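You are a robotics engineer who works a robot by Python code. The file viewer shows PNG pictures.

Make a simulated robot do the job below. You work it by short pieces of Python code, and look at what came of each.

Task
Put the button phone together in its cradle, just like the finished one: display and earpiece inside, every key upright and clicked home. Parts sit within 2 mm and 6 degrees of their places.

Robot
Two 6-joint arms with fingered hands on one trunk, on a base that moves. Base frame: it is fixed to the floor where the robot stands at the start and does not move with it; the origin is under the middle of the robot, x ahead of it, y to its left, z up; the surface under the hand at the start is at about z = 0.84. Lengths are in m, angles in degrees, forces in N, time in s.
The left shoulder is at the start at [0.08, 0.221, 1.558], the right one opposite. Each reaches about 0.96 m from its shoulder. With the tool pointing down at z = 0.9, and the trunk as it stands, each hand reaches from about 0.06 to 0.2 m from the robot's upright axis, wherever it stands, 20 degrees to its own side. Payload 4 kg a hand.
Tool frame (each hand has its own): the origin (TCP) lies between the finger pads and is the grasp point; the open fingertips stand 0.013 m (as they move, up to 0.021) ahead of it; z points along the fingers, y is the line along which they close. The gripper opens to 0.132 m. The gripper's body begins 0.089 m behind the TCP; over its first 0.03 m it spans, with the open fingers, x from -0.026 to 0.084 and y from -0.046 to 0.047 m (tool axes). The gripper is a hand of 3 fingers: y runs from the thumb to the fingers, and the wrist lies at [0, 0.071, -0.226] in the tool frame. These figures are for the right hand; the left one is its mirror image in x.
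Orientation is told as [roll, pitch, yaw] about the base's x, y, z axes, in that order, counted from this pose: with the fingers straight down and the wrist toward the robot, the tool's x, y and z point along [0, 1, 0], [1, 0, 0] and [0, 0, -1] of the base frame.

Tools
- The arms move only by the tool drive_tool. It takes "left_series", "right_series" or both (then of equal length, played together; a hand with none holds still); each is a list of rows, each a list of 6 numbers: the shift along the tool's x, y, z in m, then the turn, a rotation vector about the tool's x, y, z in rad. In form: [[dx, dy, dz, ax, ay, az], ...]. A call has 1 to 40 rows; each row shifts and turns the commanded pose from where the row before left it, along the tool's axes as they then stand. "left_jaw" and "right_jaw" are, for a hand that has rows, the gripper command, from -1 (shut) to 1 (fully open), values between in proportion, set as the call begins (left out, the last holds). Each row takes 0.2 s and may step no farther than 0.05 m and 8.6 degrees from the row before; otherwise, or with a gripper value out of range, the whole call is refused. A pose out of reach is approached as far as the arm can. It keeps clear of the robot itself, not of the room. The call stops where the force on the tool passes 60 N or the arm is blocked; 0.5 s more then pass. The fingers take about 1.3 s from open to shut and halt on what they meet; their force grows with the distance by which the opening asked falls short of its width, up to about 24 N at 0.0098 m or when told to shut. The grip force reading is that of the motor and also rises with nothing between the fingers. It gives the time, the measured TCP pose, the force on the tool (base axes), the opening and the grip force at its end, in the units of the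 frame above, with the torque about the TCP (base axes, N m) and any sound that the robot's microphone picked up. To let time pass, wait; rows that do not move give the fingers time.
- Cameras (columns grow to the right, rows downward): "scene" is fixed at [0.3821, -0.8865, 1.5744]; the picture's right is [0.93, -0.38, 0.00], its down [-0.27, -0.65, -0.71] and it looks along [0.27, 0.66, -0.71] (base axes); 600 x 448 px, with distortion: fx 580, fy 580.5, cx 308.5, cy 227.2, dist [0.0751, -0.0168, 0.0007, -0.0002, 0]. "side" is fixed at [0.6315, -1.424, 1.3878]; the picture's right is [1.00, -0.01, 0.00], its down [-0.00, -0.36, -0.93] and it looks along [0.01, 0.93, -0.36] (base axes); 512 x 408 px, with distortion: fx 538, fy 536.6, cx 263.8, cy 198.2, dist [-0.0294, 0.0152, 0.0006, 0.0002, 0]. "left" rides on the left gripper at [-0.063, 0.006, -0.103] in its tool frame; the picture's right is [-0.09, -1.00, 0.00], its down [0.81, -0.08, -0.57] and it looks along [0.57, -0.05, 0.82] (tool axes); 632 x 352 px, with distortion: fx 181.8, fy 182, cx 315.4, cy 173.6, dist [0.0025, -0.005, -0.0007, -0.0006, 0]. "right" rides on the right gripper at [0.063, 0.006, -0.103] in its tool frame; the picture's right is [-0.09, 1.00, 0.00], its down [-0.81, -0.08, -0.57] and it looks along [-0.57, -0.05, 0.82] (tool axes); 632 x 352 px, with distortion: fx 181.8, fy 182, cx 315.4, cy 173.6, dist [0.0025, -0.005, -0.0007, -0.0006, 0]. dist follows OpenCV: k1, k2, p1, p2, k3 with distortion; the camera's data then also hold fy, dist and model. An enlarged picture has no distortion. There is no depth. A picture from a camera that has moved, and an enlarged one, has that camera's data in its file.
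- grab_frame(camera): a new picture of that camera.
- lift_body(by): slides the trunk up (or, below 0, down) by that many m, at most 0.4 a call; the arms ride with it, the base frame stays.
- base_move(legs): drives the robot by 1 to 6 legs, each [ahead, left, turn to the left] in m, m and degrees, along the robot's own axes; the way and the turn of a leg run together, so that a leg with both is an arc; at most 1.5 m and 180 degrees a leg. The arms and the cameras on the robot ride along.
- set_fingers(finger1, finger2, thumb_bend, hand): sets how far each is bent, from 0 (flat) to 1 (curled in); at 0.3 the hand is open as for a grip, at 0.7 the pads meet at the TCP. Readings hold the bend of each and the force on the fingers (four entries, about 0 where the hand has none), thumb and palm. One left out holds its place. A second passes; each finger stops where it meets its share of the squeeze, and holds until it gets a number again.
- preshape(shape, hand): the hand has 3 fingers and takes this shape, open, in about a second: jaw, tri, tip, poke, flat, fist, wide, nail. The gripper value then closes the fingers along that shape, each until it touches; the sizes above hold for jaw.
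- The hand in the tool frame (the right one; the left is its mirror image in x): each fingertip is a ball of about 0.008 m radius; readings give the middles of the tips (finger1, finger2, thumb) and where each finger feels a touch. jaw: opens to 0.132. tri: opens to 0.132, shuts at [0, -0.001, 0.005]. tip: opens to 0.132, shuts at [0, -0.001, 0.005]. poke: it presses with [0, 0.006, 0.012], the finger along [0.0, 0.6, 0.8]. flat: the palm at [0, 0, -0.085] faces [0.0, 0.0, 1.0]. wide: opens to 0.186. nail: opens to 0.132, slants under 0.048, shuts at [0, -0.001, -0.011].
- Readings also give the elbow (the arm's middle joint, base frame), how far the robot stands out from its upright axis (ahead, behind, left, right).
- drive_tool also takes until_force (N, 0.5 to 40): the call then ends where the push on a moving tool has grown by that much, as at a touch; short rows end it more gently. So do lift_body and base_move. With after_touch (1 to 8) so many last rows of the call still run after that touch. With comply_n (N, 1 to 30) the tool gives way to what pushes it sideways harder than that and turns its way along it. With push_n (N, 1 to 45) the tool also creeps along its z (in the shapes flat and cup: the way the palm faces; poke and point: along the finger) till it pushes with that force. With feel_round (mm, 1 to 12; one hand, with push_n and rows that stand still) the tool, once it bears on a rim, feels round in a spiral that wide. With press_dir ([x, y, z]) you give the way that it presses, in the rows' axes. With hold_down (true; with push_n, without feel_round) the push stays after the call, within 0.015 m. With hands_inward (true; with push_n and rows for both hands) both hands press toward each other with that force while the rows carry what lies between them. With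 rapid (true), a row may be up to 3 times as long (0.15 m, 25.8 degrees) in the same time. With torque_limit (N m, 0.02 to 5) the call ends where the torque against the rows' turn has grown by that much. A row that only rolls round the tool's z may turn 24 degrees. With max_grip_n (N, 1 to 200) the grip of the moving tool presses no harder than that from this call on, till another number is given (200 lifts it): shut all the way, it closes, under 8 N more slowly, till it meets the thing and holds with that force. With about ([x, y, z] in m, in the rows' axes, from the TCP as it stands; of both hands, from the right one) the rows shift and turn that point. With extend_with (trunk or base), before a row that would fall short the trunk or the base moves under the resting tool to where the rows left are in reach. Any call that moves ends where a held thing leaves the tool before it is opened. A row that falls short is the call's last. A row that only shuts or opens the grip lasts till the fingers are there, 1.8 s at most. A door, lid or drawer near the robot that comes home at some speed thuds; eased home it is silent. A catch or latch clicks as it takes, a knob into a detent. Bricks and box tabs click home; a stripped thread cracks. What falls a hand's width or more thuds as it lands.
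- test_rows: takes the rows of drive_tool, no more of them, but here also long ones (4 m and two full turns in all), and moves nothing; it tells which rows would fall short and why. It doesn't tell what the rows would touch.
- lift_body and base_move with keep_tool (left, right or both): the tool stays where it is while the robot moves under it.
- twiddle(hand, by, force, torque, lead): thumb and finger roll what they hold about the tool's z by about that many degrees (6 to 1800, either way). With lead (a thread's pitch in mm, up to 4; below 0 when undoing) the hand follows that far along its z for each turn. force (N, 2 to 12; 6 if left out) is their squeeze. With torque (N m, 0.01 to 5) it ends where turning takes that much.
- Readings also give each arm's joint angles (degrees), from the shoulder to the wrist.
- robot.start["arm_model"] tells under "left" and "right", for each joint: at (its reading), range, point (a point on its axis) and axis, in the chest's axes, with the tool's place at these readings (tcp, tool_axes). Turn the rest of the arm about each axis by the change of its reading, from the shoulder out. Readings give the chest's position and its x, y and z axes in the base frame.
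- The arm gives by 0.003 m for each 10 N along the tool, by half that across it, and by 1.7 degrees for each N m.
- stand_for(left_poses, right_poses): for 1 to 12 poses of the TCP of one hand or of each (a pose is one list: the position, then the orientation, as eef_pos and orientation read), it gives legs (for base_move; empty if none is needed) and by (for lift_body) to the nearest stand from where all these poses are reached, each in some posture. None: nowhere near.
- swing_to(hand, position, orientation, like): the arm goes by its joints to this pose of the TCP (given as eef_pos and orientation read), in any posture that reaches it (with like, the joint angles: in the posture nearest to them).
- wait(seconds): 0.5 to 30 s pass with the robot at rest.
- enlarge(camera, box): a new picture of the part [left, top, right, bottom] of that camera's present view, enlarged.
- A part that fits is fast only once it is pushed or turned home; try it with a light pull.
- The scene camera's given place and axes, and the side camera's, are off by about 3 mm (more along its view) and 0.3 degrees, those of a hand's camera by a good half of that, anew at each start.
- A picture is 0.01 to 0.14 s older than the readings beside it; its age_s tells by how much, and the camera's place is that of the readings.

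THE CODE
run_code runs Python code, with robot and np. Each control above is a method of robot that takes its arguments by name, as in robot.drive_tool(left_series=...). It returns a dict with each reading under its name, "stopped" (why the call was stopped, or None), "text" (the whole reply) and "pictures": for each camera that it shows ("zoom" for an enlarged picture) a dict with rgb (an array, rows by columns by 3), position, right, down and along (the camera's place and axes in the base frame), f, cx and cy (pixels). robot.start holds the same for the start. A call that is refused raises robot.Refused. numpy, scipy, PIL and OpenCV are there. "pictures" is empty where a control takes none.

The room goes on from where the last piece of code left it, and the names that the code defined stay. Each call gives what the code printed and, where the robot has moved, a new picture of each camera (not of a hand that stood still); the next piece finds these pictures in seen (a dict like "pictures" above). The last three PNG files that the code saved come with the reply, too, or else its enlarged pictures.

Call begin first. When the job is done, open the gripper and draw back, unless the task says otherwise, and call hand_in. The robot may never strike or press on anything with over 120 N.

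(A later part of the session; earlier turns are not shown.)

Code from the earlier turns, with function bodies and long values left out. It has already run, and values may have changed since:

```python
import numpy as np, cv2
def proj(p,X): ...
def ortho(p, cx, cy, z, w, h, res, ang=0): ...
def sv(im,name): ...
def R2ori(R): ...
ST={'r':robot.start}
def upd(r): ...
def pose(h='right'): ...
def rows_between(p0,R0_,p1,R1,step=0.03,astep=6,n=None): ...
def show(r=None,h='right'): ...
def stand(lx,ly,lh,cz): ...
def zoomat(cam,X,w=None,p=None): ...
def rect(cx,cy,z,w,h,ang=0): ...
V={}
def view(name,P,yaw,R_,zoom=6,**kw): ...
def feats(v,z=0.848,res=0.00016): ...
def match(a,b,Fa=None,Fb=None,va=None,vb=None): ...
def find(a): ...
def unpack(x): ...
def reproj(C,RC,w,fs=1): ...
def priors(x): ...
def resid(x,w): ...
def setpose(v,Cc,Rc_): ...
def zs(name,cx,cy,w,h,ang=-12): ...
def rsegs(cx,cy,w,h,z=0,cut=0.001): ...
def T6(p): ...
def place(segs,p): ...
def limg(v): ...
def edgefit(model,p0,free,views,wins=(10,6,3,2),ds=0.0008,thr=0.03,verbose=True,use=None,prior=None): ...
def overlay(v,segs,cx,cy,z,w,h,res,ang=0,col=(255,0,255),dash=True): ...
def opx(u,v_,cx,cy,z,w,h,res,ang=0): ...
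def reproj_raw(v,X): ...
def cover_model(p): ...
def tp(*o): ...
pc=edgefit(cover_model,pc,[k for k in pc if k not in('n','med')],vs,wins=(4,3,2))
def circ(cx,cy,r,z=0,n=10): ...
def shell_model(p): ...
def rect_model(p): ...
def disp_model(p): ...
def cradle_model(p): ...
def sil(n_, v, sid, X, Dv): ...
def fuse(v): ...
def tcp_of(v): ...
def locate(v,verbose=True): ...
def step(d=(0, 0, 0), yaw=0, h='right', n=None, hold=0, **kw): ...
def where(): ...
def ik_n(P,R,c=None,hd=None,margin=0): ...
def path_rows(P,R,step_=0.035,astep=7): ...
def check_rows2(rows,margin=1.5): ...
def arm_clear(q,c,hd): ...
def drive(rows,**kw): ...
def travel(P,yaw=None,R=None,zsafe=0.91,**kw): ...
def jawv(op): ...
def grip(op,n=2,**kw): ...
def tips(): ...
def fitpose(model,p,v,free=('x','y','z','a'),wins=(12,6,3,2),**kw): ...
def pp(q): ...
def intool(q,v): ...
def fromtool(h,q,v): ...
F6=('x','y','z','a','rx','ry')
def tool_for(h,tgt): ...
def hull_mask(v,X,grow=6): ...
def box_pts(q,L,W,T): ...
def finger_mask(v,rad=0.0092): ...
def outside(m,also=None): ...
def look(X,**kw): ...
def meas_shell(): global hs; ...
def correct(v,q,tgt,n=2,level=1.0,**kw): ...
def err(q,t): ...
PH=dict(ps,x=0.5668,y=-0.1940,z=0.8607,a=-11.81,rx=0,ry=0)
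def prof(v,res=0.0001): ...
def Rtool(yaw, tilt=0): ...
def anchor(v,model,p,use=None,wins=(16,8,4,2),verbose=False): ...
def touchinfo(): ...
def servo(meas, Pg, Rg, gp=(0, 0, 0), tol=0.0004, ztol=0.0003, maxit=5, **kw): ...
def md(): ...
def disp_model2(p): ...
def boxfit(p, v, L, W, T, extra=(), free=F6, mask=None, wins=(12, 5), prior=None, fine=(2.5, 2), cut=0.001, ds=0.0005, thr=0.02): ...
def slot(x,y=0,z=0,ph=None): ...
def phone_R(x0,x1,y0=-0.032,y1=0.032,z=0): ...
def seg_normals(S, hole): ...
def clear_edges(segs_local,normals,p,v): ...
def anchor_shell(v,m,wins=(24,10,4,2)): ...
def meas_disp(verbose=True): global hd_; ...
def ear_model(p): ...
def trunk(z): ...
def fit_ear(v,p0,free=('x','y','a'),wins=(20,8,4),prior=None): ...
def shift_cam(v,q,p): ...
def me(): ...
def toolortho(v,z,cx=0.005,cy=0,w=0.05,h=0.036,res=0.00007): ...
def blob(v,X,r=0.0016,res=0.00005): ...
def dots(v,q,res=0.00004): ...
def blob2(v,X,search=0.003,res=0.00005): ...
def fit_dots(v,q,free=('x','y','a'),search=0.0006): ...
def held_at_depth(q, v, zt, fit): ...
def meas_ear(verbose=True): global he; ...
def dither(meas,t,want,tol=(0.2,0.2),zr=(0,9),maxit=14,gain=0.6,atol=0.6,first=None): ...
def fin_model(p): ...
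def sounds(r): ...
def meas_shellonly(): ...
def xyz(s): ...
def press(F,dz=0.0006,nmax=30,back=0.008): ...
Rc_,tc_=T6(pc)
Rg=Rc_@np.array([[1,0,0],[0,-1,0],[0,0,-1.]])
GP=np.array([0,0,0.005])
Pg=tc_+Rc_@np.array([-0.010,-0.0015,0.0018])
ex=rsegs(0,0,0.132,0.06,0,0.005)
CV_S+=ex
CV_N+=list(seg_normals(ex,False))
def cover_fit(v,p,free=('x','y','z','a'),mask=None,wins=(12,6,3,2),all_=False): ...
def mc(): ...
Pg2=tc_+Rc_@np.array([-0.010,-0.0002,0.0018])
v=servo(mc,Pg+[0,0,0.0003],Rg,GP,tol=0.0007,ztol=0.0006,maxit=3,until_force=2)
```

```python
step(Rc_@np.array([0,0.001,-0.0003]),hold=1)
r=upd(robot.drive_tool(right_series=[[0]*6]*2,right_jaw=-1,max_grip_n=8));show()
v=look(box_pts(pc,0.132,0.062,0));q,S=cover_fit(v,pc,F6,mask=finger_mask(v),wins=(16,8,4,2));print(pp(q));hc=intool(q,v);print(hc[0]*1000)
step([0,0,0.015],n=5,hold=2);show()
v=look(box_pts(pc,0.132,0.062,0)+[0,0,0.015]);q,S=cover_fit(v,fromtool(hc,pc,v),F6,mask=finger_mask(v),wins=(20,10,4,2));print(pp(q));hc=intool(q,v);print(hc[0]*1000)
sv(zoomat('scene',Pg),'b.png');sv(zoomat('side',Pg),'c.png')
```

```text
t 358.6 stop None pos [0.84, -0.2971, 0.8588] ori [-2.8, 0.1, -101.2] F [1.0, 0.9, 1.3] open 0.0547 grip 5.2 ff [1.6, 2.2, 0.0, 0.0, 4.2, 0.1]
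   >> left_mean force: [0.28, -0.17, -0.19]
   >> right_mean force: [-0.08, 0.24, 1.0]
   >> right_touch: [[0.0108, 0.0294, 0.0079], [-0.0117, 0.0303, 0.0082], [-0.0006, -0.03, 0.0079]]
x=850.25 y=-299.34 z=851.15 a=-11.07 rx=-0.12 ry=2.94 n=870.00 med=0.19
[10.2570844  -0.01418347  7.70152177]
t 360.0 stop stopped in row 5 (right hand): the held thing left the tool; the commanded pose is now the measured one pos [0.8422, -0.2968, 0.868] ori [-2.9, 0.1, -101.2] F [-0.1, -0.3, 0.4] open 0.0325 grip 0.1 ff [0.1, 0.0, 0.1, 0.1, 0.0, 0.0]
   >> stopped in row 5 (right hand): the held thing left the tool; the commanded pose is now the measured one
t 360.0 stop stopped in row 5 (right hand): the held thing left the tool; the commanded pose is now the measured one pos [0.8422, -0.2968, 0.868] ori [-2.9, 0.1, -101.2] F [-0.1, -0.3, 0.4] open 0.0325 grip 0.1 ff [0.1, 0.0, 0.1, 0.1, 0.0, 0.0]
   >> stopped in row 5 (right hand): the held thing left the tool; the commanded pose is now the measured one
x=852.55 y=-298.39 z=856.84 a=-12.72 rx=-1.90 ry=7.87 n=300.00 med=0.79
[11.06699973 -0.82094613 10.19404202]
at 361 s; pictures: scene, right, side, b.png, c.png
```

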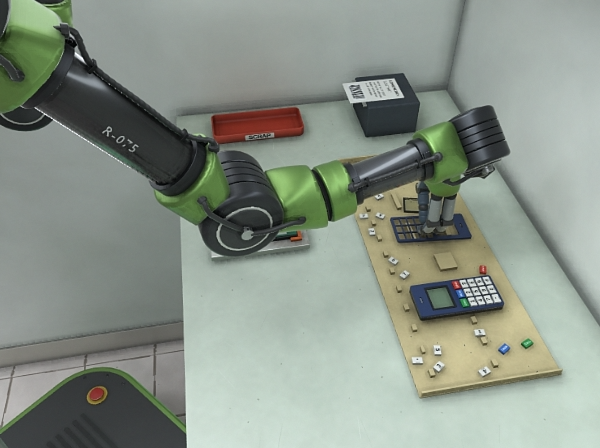

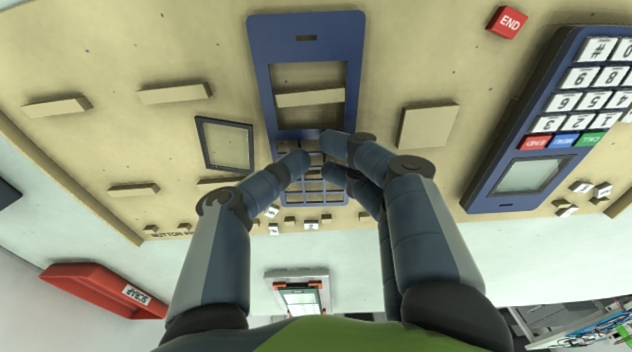

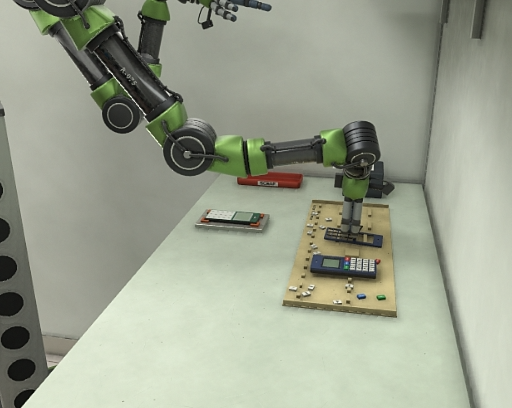

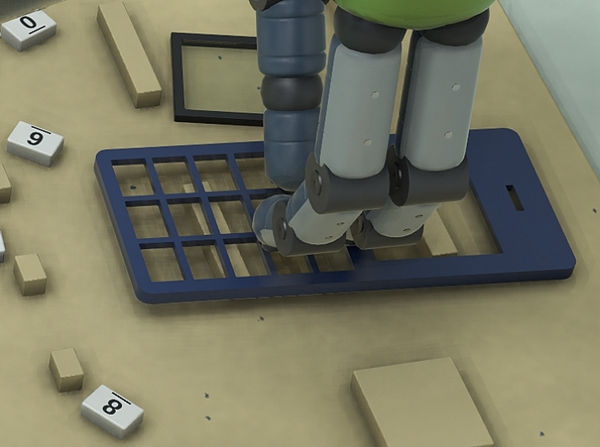

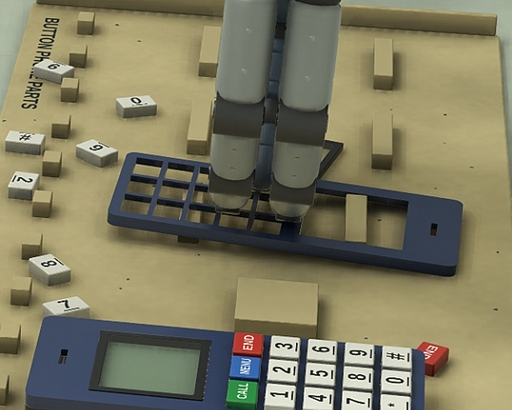

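```python
step([0,0,0.02],n=3);grip(0.10)
v=look(box_pts(pc,0.15,0.085,0));locate(v)
sv(ortho(v,pc['x'],pc['y'],0.853,0.16,0.09,0.00014,pc['a']),'a.png');V['cov4']=v
sv(zoomat('scene',Pg),'b.png');sv(zoomat('side',Pg),'c.png')
```

```text
located: inliers 28 of 28 shift [-0.17 -0.33  0.11 -0.01 -0.01 -0.05]
at 364 s; pictures: scene, right, side, a.png, b.png, c.png
```

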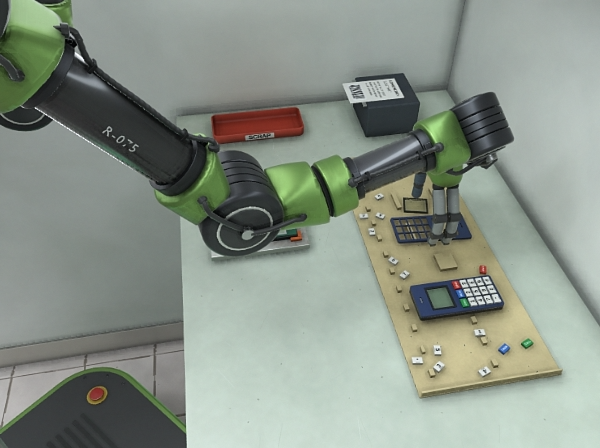

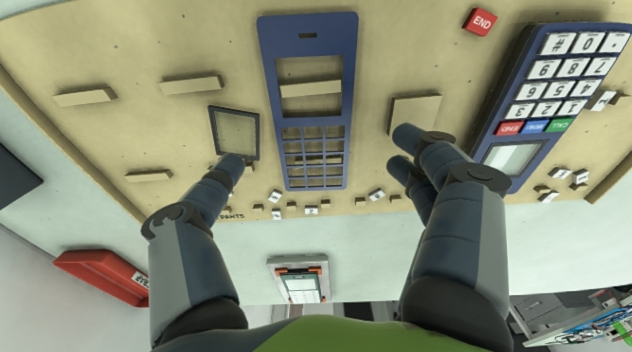

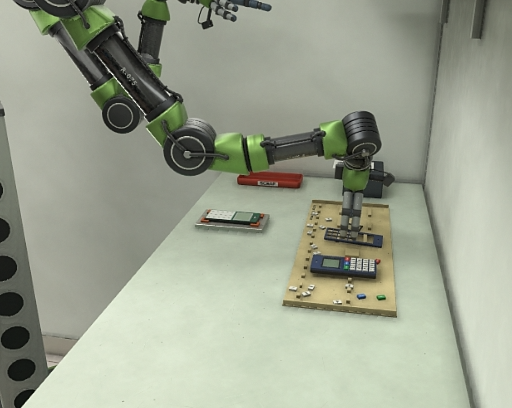

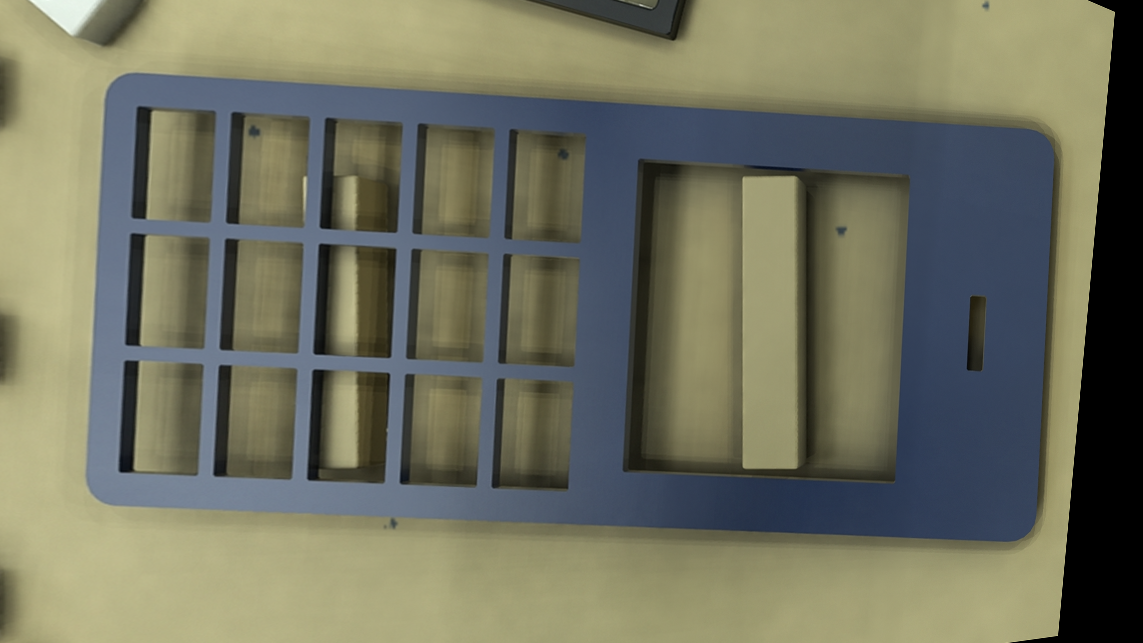

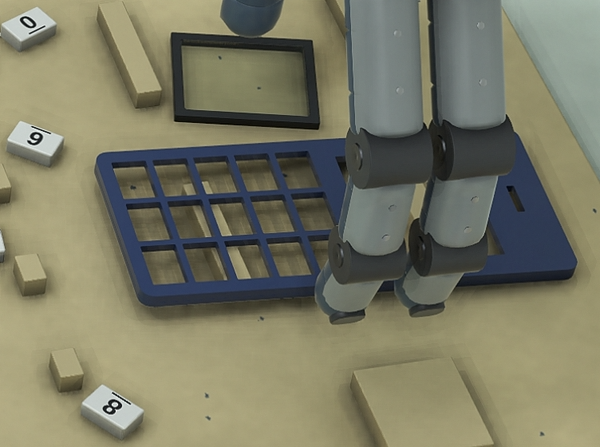

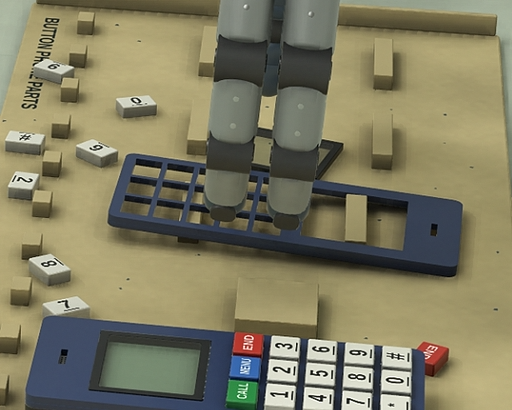

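```python
A4=(pc['x'],pc['y'],0.853,0.16,0.09,0.00014,pc['a'])
q=dict(pc,x=pc['x']+0.0005,y=pc['y']+0.0017,a=pc['a']-2.7)
q,S=cover_fit(v,q,F6,mask=finger_mask(v),wins=(16,8,4,2));print(pp(q));pc=q
Rc_,tc_=T6(pc);Rg=Rc_@np.array([[1,0,0],[0,-1,0],[0,0,-1.]])
Pg=tc_+Rc_@np.array([-0.018,-0.0003,0.0012]);print(Pg)
grip(0.066)
v=servo(mc,Pg+[0,0,0.012],Rg,GP,tol=0.001,ztol=0.002,maxit=2)
v=servo(mc,Pg+[0,0,0.001],Rg,GP,tol=0.0008,ztol=0.0006,maxit=3,until_force=2);print(touchinfo())
for k in range(6):
    if sum(ST['r']['right_finger forces'][:5])>0.8: break
    r=step([0,0,-0.0005],hold=2);print(r['right_eef_pos'],touchinfo())
v=mc();print('cover in tool',(intool(pc,v)[0]*1000).round(2))
sv(zoomat('scene',Pg),'b.png');sv(zoomat('side',Pg),'c.png')
```

```text
x=851.17 y=-298.29 z=851.41 a=-14.05 rx=-0.16 ry=2.99 n=931.00 med=0.17
[ 0.83371902 -0.29423231  0.85354402]
   servo 0 [ -6.39   3.32 -16.63] [-0.17  0.23 -2.88]
   servo 1 [0.35 0.1  0.14] [-0.24  0.03  0.06]
   servo 0 [  0.35   0.1  -10.86] [-0.24  0.03  0.06]
t 367.9 stop stopped in row 3 (right hand): the force on the tool changed by as much as was asked; the commanded pose now lies on the row's line, as far along as the tool got pos [0.8352, -0.2949, 0.8607] ori [-3.0, 0.2, -104.0] F [0.3, 0.9, 1.1] open 0.0666 grip 0.0 ff [0.1, 0.0, 0.0, 0.0, 0.8, 0.1]
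   >> right_touch: [-, -, [0.0051, -0.0469, 0.0147]]
   >> stopped in row 3 (right hand): the force on the tool changed by as much as was asked; the commanded pose now lies on the row's line, as far along as the tool got
([None, None, [0.0051, -0.0469, 0.0147]], [0.1, 0.0, 0.0, 0.0, 0.8, 0.1], None)
cover in tool [17.24  0.07  8.64]
at 368 s; pictures: scene, right, side, b.png, c.png
```

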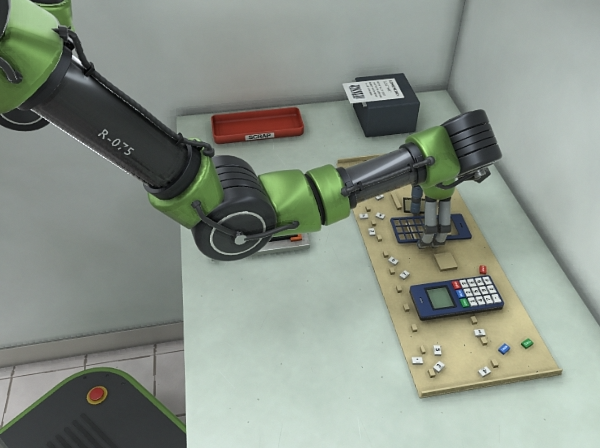

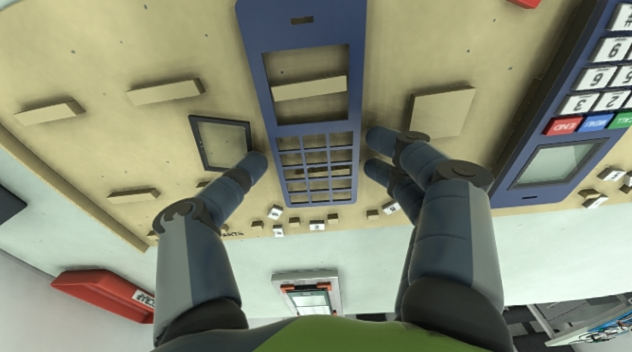

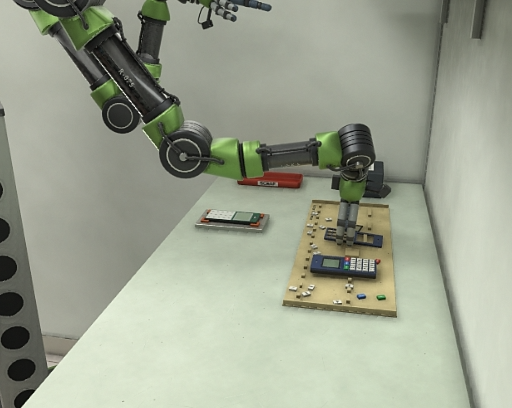

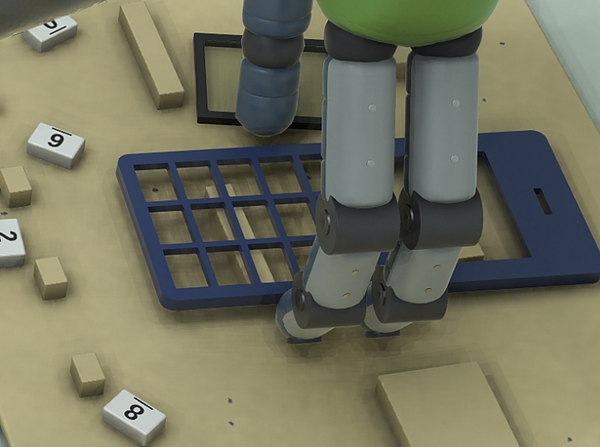

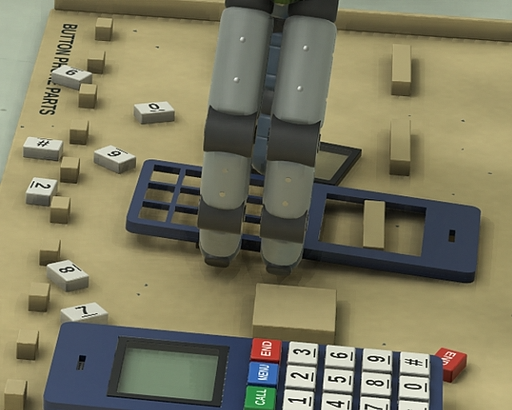

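```python
step([0,0,0.0015]);grip(0.0625)
Pg=tc_+Rc_@np.array([-0.022,-0.0008,0.0010])
v=servo(mc,Pg+[0,0,0.004],Rg,GP,tol=0.0007,ztol=0.001,maxit=3)
v=servo(mc,Pg+[0,0,0.0005],Rg,GP,tol=0.001,ztol=0.0006,maxit=2,until_force=2);print(touchinfo())
for k in range(6):
    if sum(ST['r']['right_finger forces'][:5])>0.8: break
    r=step([0,0,-0.0005],hold=2);print(r['right_eef_pos'],touchinfo())
v=mc();print('cover in tool',(intool(pc,v)[0]*1000).round(2))
sv(zoomat('scene',Pg),'b.png');sv(zoomat('side',Pg),'c.png')
```

```text
servo 0 [-4.63  0.03  0.1 ] [-0.27  0.08  0.09]
   servo 1 [ 0.38  0.75 -0.3 ] [-0.24  0.09  0.09]
   servo 2 [-0.3  -0.04 -0.02] [-0.21  0.07  0.08]
   servo 0 [-0.3  -0.04 -3.52] [-0.21  0.07  0.08]
   servo 1 [-0.82 -0.19 -0.37] [-0.26  0.04  0.09]
(None, [0.1, 0.0, 0.0, 0.1, 0.0, 0.0], None)
[0.831, -0.2941, 0.8601] (None, [0.2, 0.0, 0.1, 0.0, 0.1, 0.0], [0.04, -0.2, 0.39])
[0.8308, -0.2938, 0.8598] ([[0.0152, 0.0398, 0.0141], None, None], [2.2, 0.0, 0.1, 0.0, 0.1, 0.0], [1.2, -0.62, 1.51])
cover in tool [21.45 -0.26  6.39]
at 373 s; pictures: scene, right, side, b.png, c.png
```

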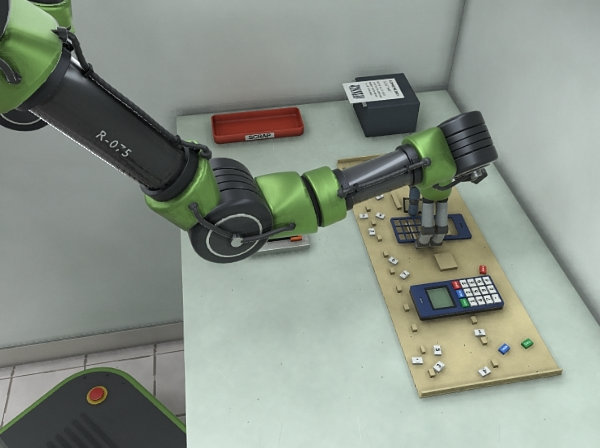

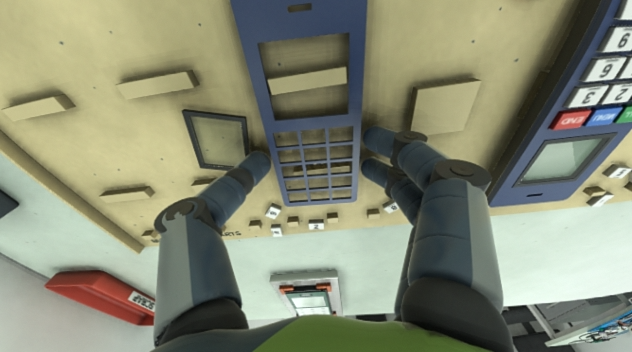

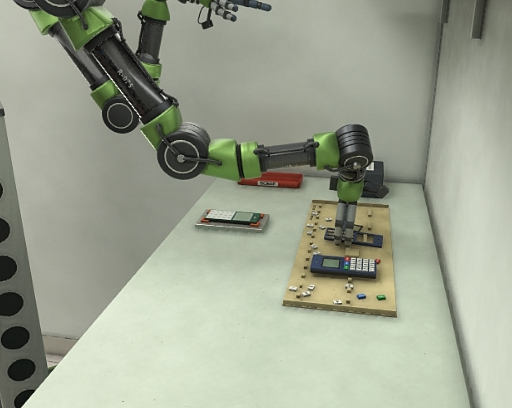

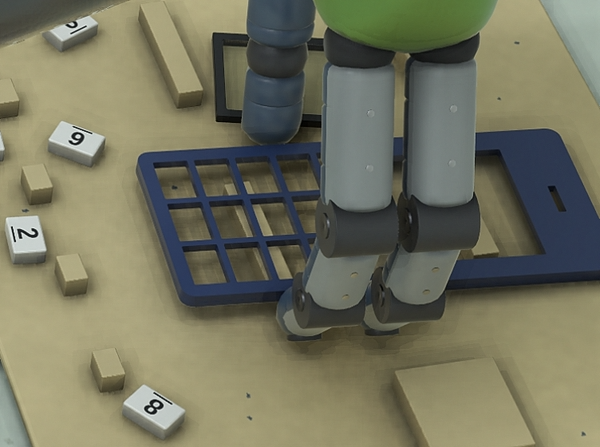

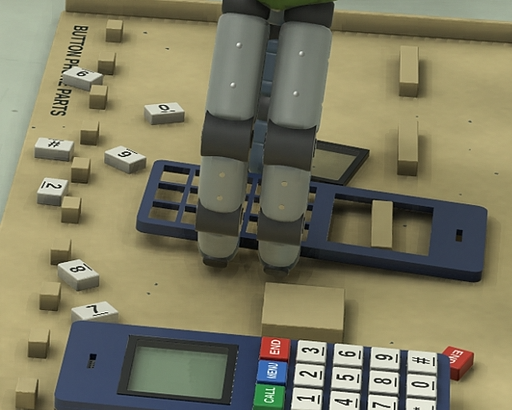

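```python
r=upd(robot.drive_tool(right_series=[[0,0,0.0008,np.radians(-0.6),0,0],[0]*6,[0]*6]));print(touchinfo())
r=upd(robot.drive_tool(right_series=[[0]*6]*2,right_jaw=-1,max_grip_n=8));show();print(tips()*1000)
def held_cover(p0,wins=(16,8,4,2)):
    global hc
    v=look(box_pts(p0,0.132,0.062,0));q,S=cover_fit(v,p0 if hc is None else fromtool(hc,pc,v),F6,mask=finger_mask(v),wins=wins);hc=intool(q,v);print(pp(q),'in tool',(hc[0]*1000).round(2));return v,q
hc=None;v,q=held_cover(pc)
r=step([0,0,0.005],n=3,hold=2);show()
if not r['stopped']:
    v,q=held_cover(q,(24,10,4,2));r=upd(robot.wait(seconds=2));show();v,q=held_cover(q)
sv(zoomat('scene',Pg),'b.png');sv(zoomat('side',Pg),'c.png')
```

```text
([[0.0158, 0.0409, 0.0135], None, [0.0051, -0.044, 0.0143]], [2.8, 0.0, 0.0, 0.0, 0.9, 0.0], [0.96, -0.51, 2.65])
t 374.7 stop None pos [0.831, -0.2945, 0.8598] ori [-2.9, -0.7, -104.1] F [0.4, -2.7, 3.1] open 0.0582 grip 1.9 ff [2.8, 0.1, 0.0, 0.0, 2.1, 0.0]
   >> left_mean force: [-0.02, 0.16, 0.01]
   >> right_mean force: [-0.16, -0.93, 4.02]
   >> right_touch: [[0.0148, 0.0349, 0.0133], -, [0.0039, -0.0385, 0.0121]]
[[ 11.9  36.2   6.3]
 [-11.4  38.3   5.5]
 [  0.3 -39.4   3.4]]
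x=851.71 y=-299.20 z=851.80 a=-13.91 rx=-0.15 ry=2.85 n=790.00 med=0.20 in tool [21.8  -0.66  6.34]
t 376.3 stop None pos [0.8302, -0.2938, 0.8631] ori [-2.9, -0.5, -104.1] F [-1.7, -0.9, 2.3] open 0.0479 grip 7.7 ff [4.5, 3.5, 0.1, 0.1, 7.6, 0.1]
   >> left_mean force: [0.02, 0.0, -0.2]
   >> right_mean force: [-0.19, -0.45, 2.25]
   >> right_touch: [[0.0121, 0.0247, 0.0064], [-0.0105, 0.0248, 0.0054], [-0.0003, -0.0329, 0.0126]]
x=851.46 y=-296.90 z=853.29 a=-13.98 rx=3.61 ry=2.07 n=476.00 med=0.59 in tool [22.03 -2.43  8.09]
t 378.3 stop None pos [0.8302, -0.2938, 0.8632] ori [-2.9, -0.5, -104.1] F [-1.4, -0.2, 2.0] open 0.0475 grip 7.4 ff [4.2, 3.7, 0.1, 0.0, 7.5, 0.0]
   >> left_mean force: [-0.05, -0.03, -0.05]
   >> right_mean force: [-0.69, -0.81, 1.9]
   >> right_touch: [[0.0121, 0.025, 0.0062], [-0.0112, 0.0253, 0.0064], [-0.0005, -0.0337, 0.0136]]
x=851.89 y=-294.70 z=853.03 a=-14.17 rx=-6.84 ry=1.67 n=732.00 med=0.21 in tool [21.92 -4.68  8.44]
at 378 s; pictures: scene, right, side, b.png, c.png
```

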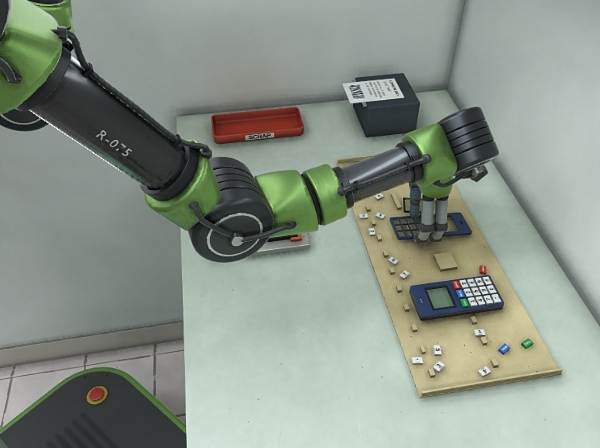

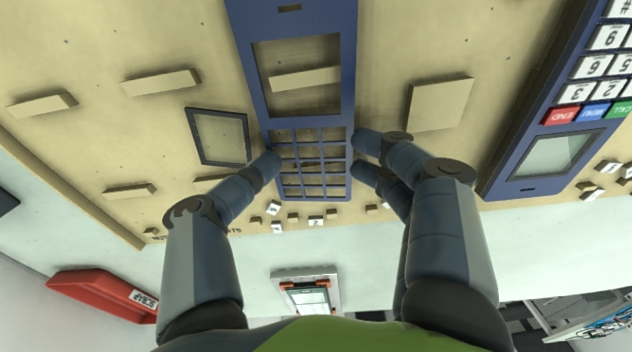

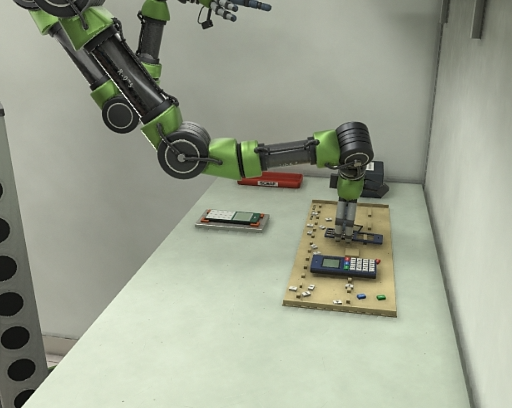

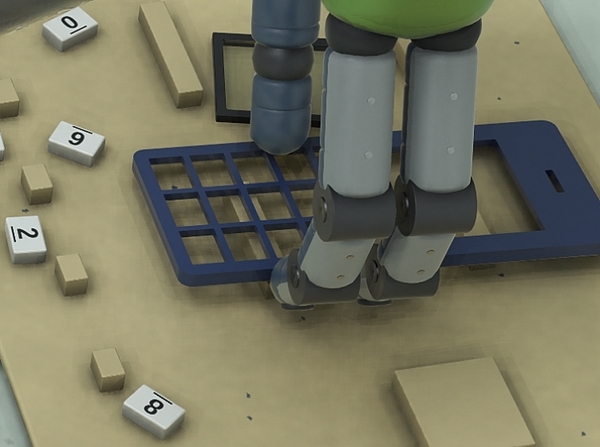

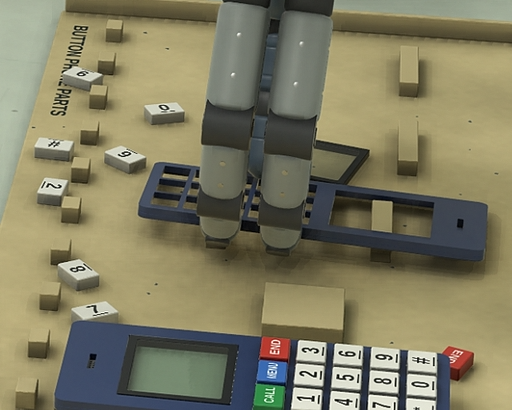

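```python
r=step([0,0,0.004],n=4,hold=2);show()
if not r['stopped']:
    v,q=held_cover(q,(24,10,4,2));v,q=held_cover(q);r=upd(robot.wait(seconds=3));show();v,q=held_cover(q);print(tips()*1000)
sv(zoomat('scene',Pg),'b.png');sv(zoomat('side',Pg),'c.png');sv(v,'a.png')
```

```text
t 379.6 stop None pos [0.8302, -0.2935, 0.8655] ori [-2.9, -0.5, -104.1] F [0.4, -0.1, 0.0] open 0.0473 grip 7.9 ff [3.9, 3.3, 0.1, 0.1, 7.9, 0.0]
   >> left_mean force: [0.15, 0.1, -0.01]
   >> right_mean force: [0.13, 0.0, 0.36]
   >> right_touch: [[0.0121, 0.0248, 0.0061], [-0.011, 0.0253, 0.006], [0.0001, -0.0344, 0.0132]]
x=851.91 y=-293.75 z=853.93 a=-14.35 rx=-4.59 ry=0.72 n=459.00 med=0.55 in tool [22.09 -5.04 10.09]
x=851.91 y=-293.77 z=853.47 a=-14.49 rx=-3.78 ry=0.33 n=421.00 med=0.55 in tool [22.12 -5.03 10.55]
t 382.6 stop None pos [0.8303, -0.2935, 0.8656] ori [-2.9, -0.5, -104.1] F [-0.4, -0.1, -0.1] open 0.0473 grip 8.3 ff [3.9, 3.4, 0.1, 0.1, 7.9, 0.1]
   >> left_mean force: [-0.08, 0.07, 0.11]
   >> right_mean force: [0.06, 0.12, -0.11]
   >> right_touch: [[0.0121, 0.0256, 0.0052], [-0.011, 0.0256, 0.0055], [0.0008, -0.034, 0.0123]]
x=852.03 y=-293.77 z=853.50 a=-14.48 rx=-3.77 ry=0.32 n=418.00 med=0.56 in tool [22.12 -5.03 10.57]
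[[ 12.1  30.9   4.8]
 [-12.   31.7   4.9]
 [  0.3 -31.7   3.2]]
at 383 s; pictures: scene, side, b.png, c.png, a.png
```

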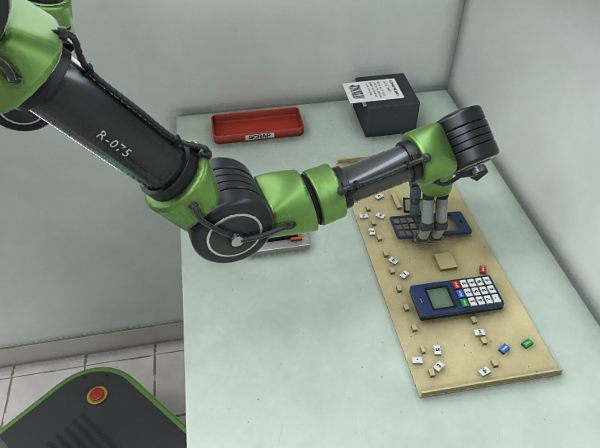

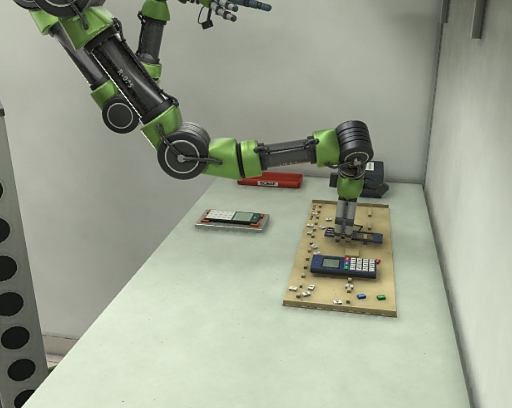

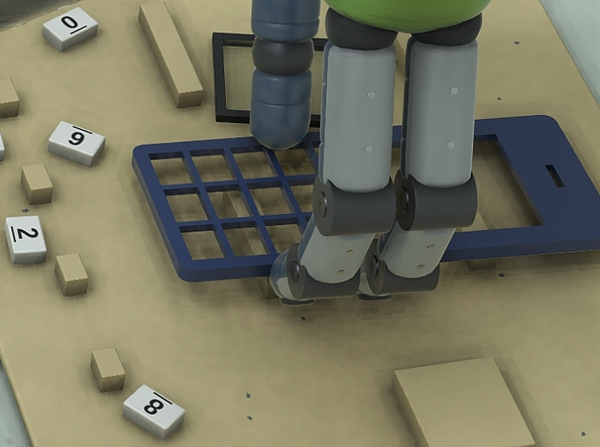

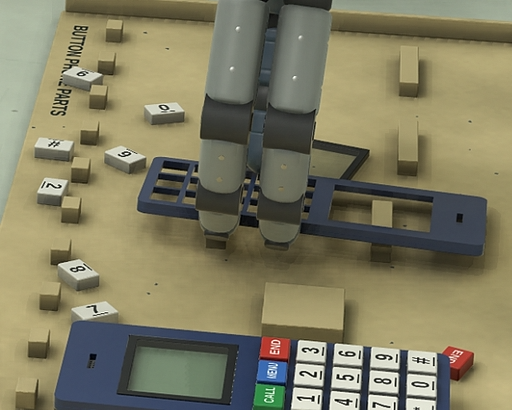

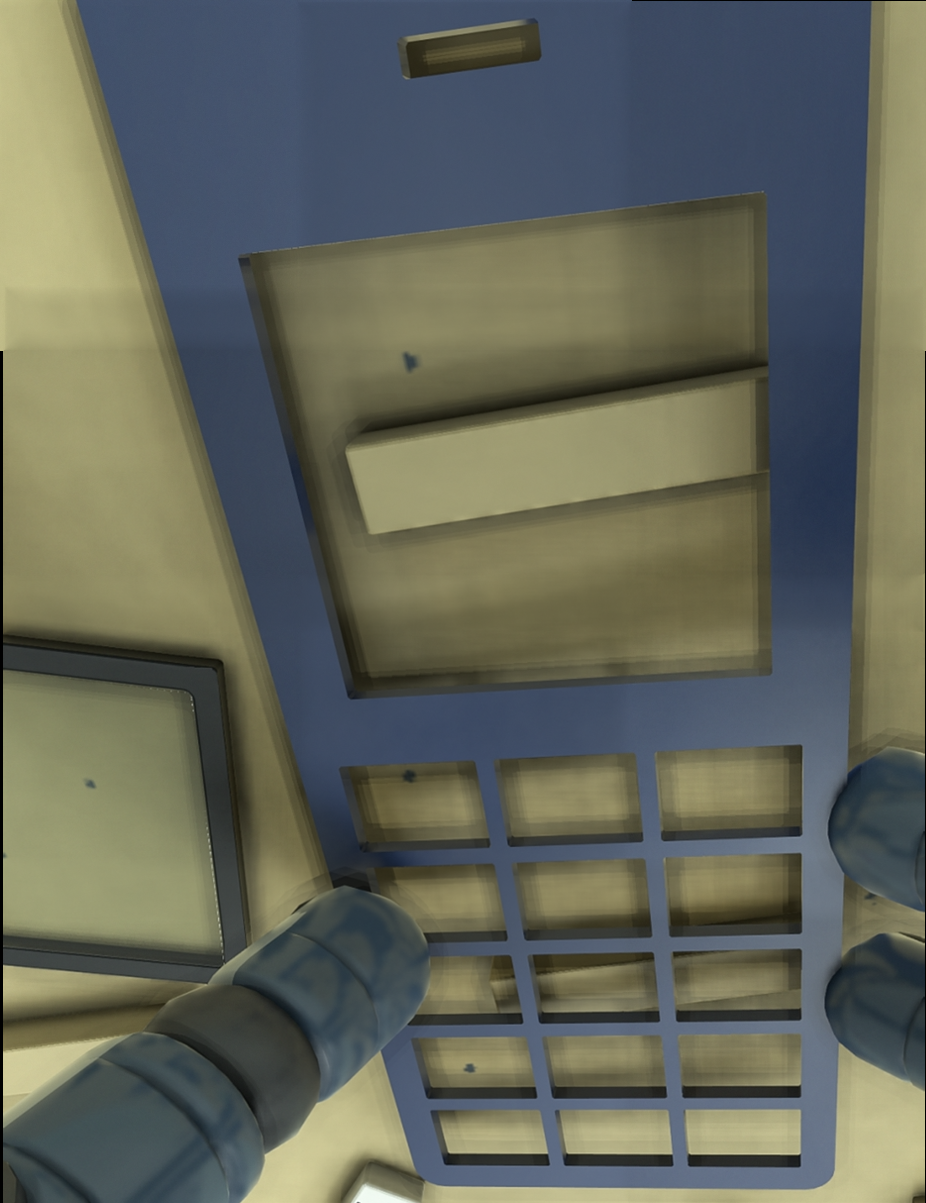

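```python
def multi(fit,cands):
    res=[fit(c) for c in cands];return max(res,key=lambda r:r[0]['n']/(0.15+r[0]['med']))
fm=finger_mask(v)
q,S=multi(lambda c:cover_fit(v,c,F6,mask=fm,wins=(16,8,4,2)),[dict(q,z=z,rx=rx,ry=ry,y=-0.2943) for z in (0.855,0.856) for rx in (-6.5,-8) for ry in (0.5,1.7)]);hc=intool(q,v);print(pp(q),(hc[0]*1000).round(2))
r=step([0,0,0.012],n=6,hold=2);show()
v,q=held_cover(dict(q,z=q['z']+0.012))
sv(overlay(v,cover_model(q),q['x'],q['y'],q['z'],0.15,0.08,0.00014,q['a']),'a.png');sv(zoomat('side',Pg),'c.png')
```

```text
x=852.00 y=-293.75 z=855.44 a=-14.04 rx=-6.71 ry=1.61 n=783.00 med=0.17 [21.99 -5.03  8.63]
t 384.3 stop None pos [0.8308, -0.293, 0.8777] ori [-2.9, -0.5, -104.1] F [-0.7, 0.7, -0.5] open 0.0473 grip 8.3 ff [3.9, 3.2, 0.0, 0.0, 8.0, 0.1]
   >> left_mean force: [-0.13, 0.13, 0.19]
   >> right_mean force: [-0.28, 0.16, -0.24]
   >> right_touch: [[0.0129, 0.0246, 0.0055], [-0.0109, 0.0253, 0.0054], [-0.0007, -0.0345, 0.0131]]
x=852.47 y=-293.07 z=867.55 a=-14.08 rx=-6.70 ry=1.69 n=781.00 med=0.18 in tool [22.01 -5.03  8.64]
at 384 s; pictures: scene, right, side, a.png, c.png
```

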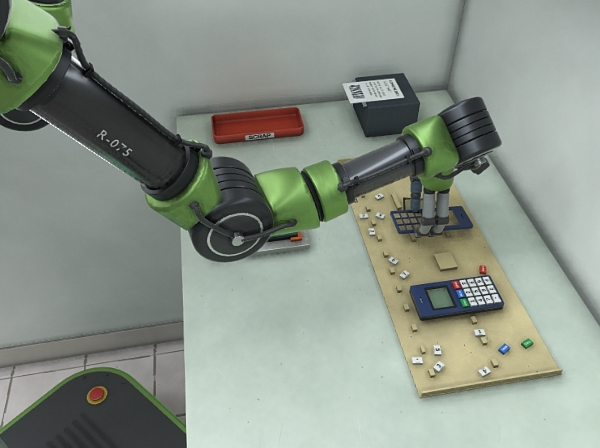

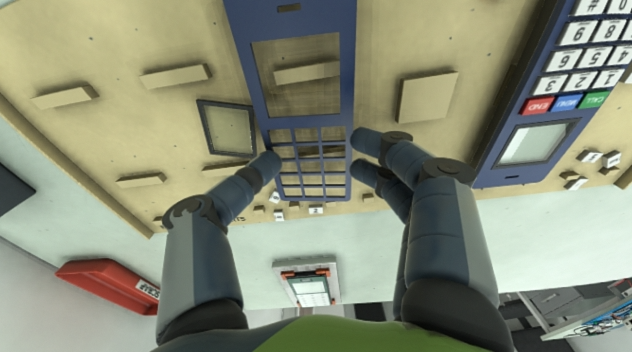

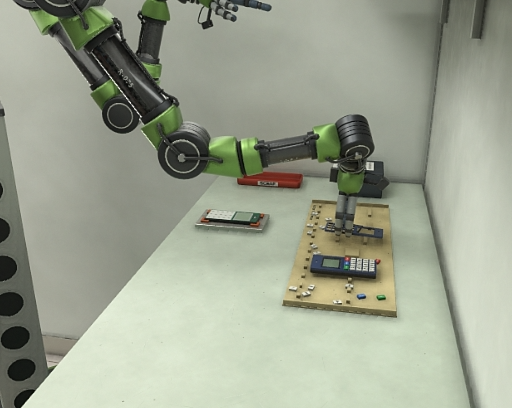

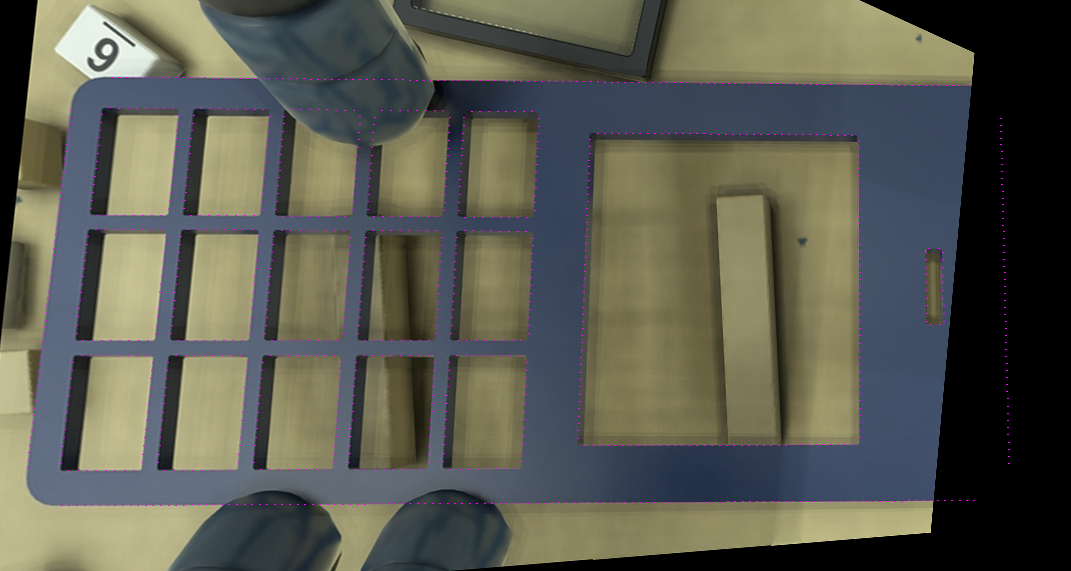

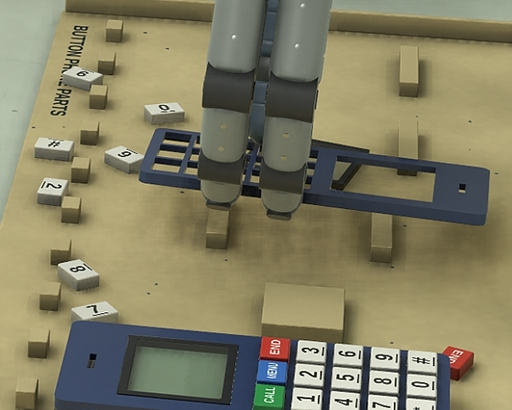

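```python
HOLES=[(0.026,0,0.0386,0.0446)]+[(-0.006-i*0.0126,j*0.0176,0.0106,0.0156) for i in range(5) for j in(-1,0,1)]
def cover_mask(v,q,T=0.0025):
    m=hull_mask(v,box_pts(q,0.132,0.06,0.0045),3);R,t=T6(q)
    for cx_,cy_,l,w_ in HOLES:
        op=np.ones_like(m)
        for z in (0,-T):
            a=np.zeros_like(m);cv2.fillConvexPoly(a,np.round(proj(v,rect(cx_,cy_,z,l,w_)@R.T+t)).astype(np.int32),1);op&=a
        m[cv2.erode(op,np.ones((9,9),np.uint8))>0]=0
    return m
IN_S=rsegs(0.026,0,0.035,0.042,0,0.002)+[s for i in range(5) for j in(-1,0,1) for s in circ(-0.006-i*0.0126,j*0.0176,0.00274)]
def meas_cov(verbose=True):
    global hc
    v=look(phone_R(-0.064,0.062,-0.031,0.031,0.003));fm=finger_mask(v)
    q,S=cover_fit(v,fromtool(hc,pc,v),F6,mask=fm,wins=(10,5,3,2));hc=intool(q,v)
    m=cover_mask(v,q)|fm
    a=anchor(v,lambda p:place(IN_S,p),PH,outside(m),wins=(16,8,4,2))
    q=fromtool(hc,q,v);v['S']=place(IN_S,PH)+cover_model(q)
    if verbose: print('held',(hc[0]*1000).round(2),'fit',q['n'],round(q['med'],2),'shell',a['n'],round(a['med'],2))
    return v,q
tcv=slot(0,0,0)
P,R=tool_for(hc,slot(0,0,0.0045+0.018));print(P,R2ori(R),ik_n(P,R))
step([0,0,0.015],n=5)
p,Rt=pose();rows=rows_between(p,Rt,P,R,0.015,3);print(check_rows2(rows));drive(rows);show()
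P2,R=tool_for(hc,slot(0,0,0.0045+0.005));drive(rows_between(P,R,P2,R,0.004))
v,q=meas_cov();d=err(q,tcv)
sv(overlay(v,v['S'],PH['x'],PH['y'],PH['z'],0.15,0.08,0.00012,PH['a']),'a.png');sv(zoomat('side',xyz(PH)),'c.png')
```

```text
[ 0.54422992 -0.19537279  0.89173454] [  -1.30056367    6.22052884 -101.868757  ] (array([ 11.8953086 , -17.18748533,   0.        , 126.33147045,
        40.31449921, -85.59166601, 124.07294798]), np.float64(20.668529550353142))
True
t 391.1 stop None pos [0.5426, -0.1934, 0.8929] ori [-1.4, 6.5, -102.0] F [-0.2, 0.1, 0.9] open 0.0472 grip 8.6 ff [3.9, 3.3, 0.1, 0.0, 8.0, 0.0]
   >> right_touch: [[0.0127, 0.0246, 0.006], [-0.0111, 0.0247, 0.0068], [-0.0002, -0.0348, 0.0128]]
held [21.95 -5.04  8.78] fit 705 0.21 shell 278 0.24
   err along -0.85 across 0.82 above 10.29  turn -0.09 tilt 0.37 0.09
at 393 s; pictures: scene, right, side, a.png, c.png
```

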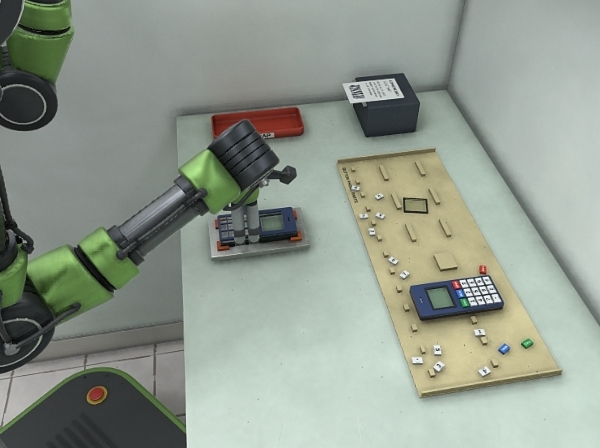

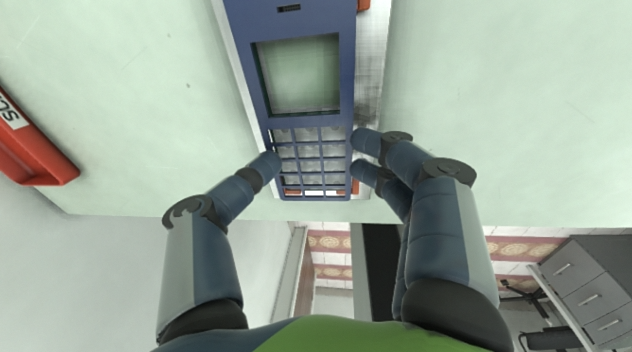

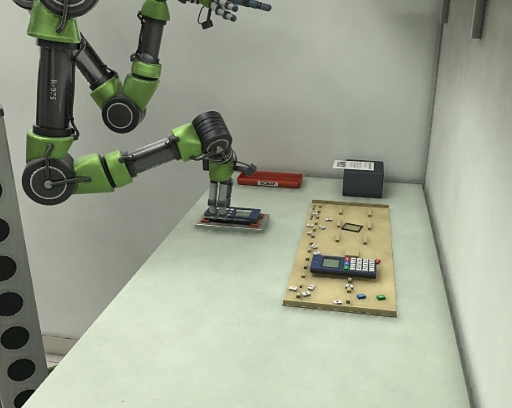

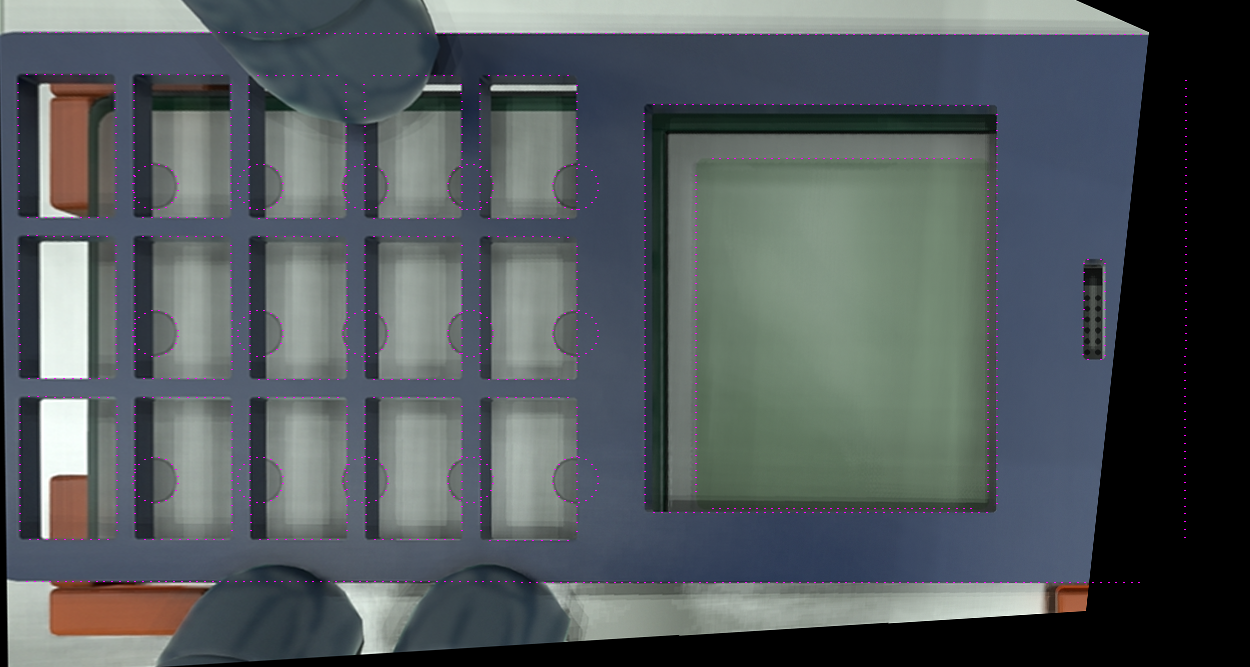

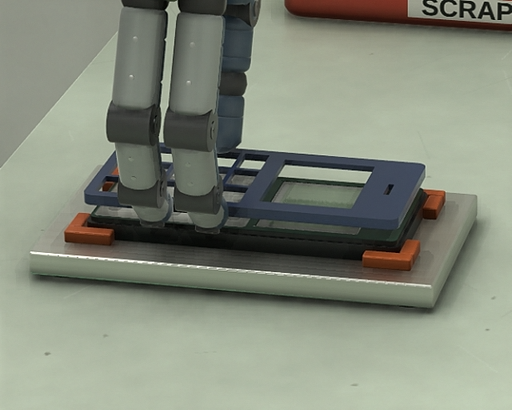

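```python
correct(v,q,slot(0,0,0.0058),level=0.8,n=3)
v,q,ok=dither(meas_cov,tcv,(0,0,5.3),tol=(0.2,0.2),zr=(4.6,5.9),atol=0.15);print(touchinfo())
sv(overlay(v,v['S'],PH['x'],PH['y'],PH['z'],0.15,0.08,0.00012,PH['a']),'a.png');sv(zoomat('side',xyz(PH)),'c.png')
```

```text
err along -0.18 across 0.02 above 5.91  turn 0.00 tilt -0.13 0.34
   err along -0.96 across -0.07 above 4.30  turn 0.29 tilt -0.11 0.29
   err along 0.53 across -0.16 above 5.28  turn -0.00 tilt -0.17 0.29
   err along 0.34 across 0.18 above 5.71  turn -0.04 tilt -0.17 0.27
   err along 0.33 across 0.16 above 5.68  turn -0.04 tilt -0.17 0.27
   err along 0.33 across 0.16 above 5.67  turn -0.04 tilt -0.16 0.27
   err along -1.05 across -0.03 above 4.44  turn 0.07 tilt -0.11 0.29
   err along -0.80 across 0.17 above 4.44  turn 0.05 tilt -0.12 0.29
   err along 0.23 across -0.07 above 5.34  turn -0.04 tilt -0.12 0.29
   err along 0.27 across -0.02 above 5.37  turn -0.03 tilt -0.12 0.29
   err along 0.23 across 0.52 above 5.33  turn -0.08 tilt -0.60 0.52
   err along -0.74 across 0.35 above 4.23  turn -0.69 tilt -0.92 0.72
   err along -0.70 across 1.12 above 4.95  turn 0.56 tilt -0.99 0.22
   err along 0.92 across 0.11 above 6.65  turn 0.03 tilt -1.14 0.30
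   err along 0.37 across -0.34 above 5.94  turn -0.00 tilt -1.03 0.21
([[0.0124, 0.0247, 0.0059], [-0.0111, 0.0241, 0.0063], [-0.0005, -0.0351, 0.0138]], [3.2, 3.4, 0.0, 0.0, 7.5, 0.1], None)
at 401 s; pictures: scene, right, side, a.png, c.png
```

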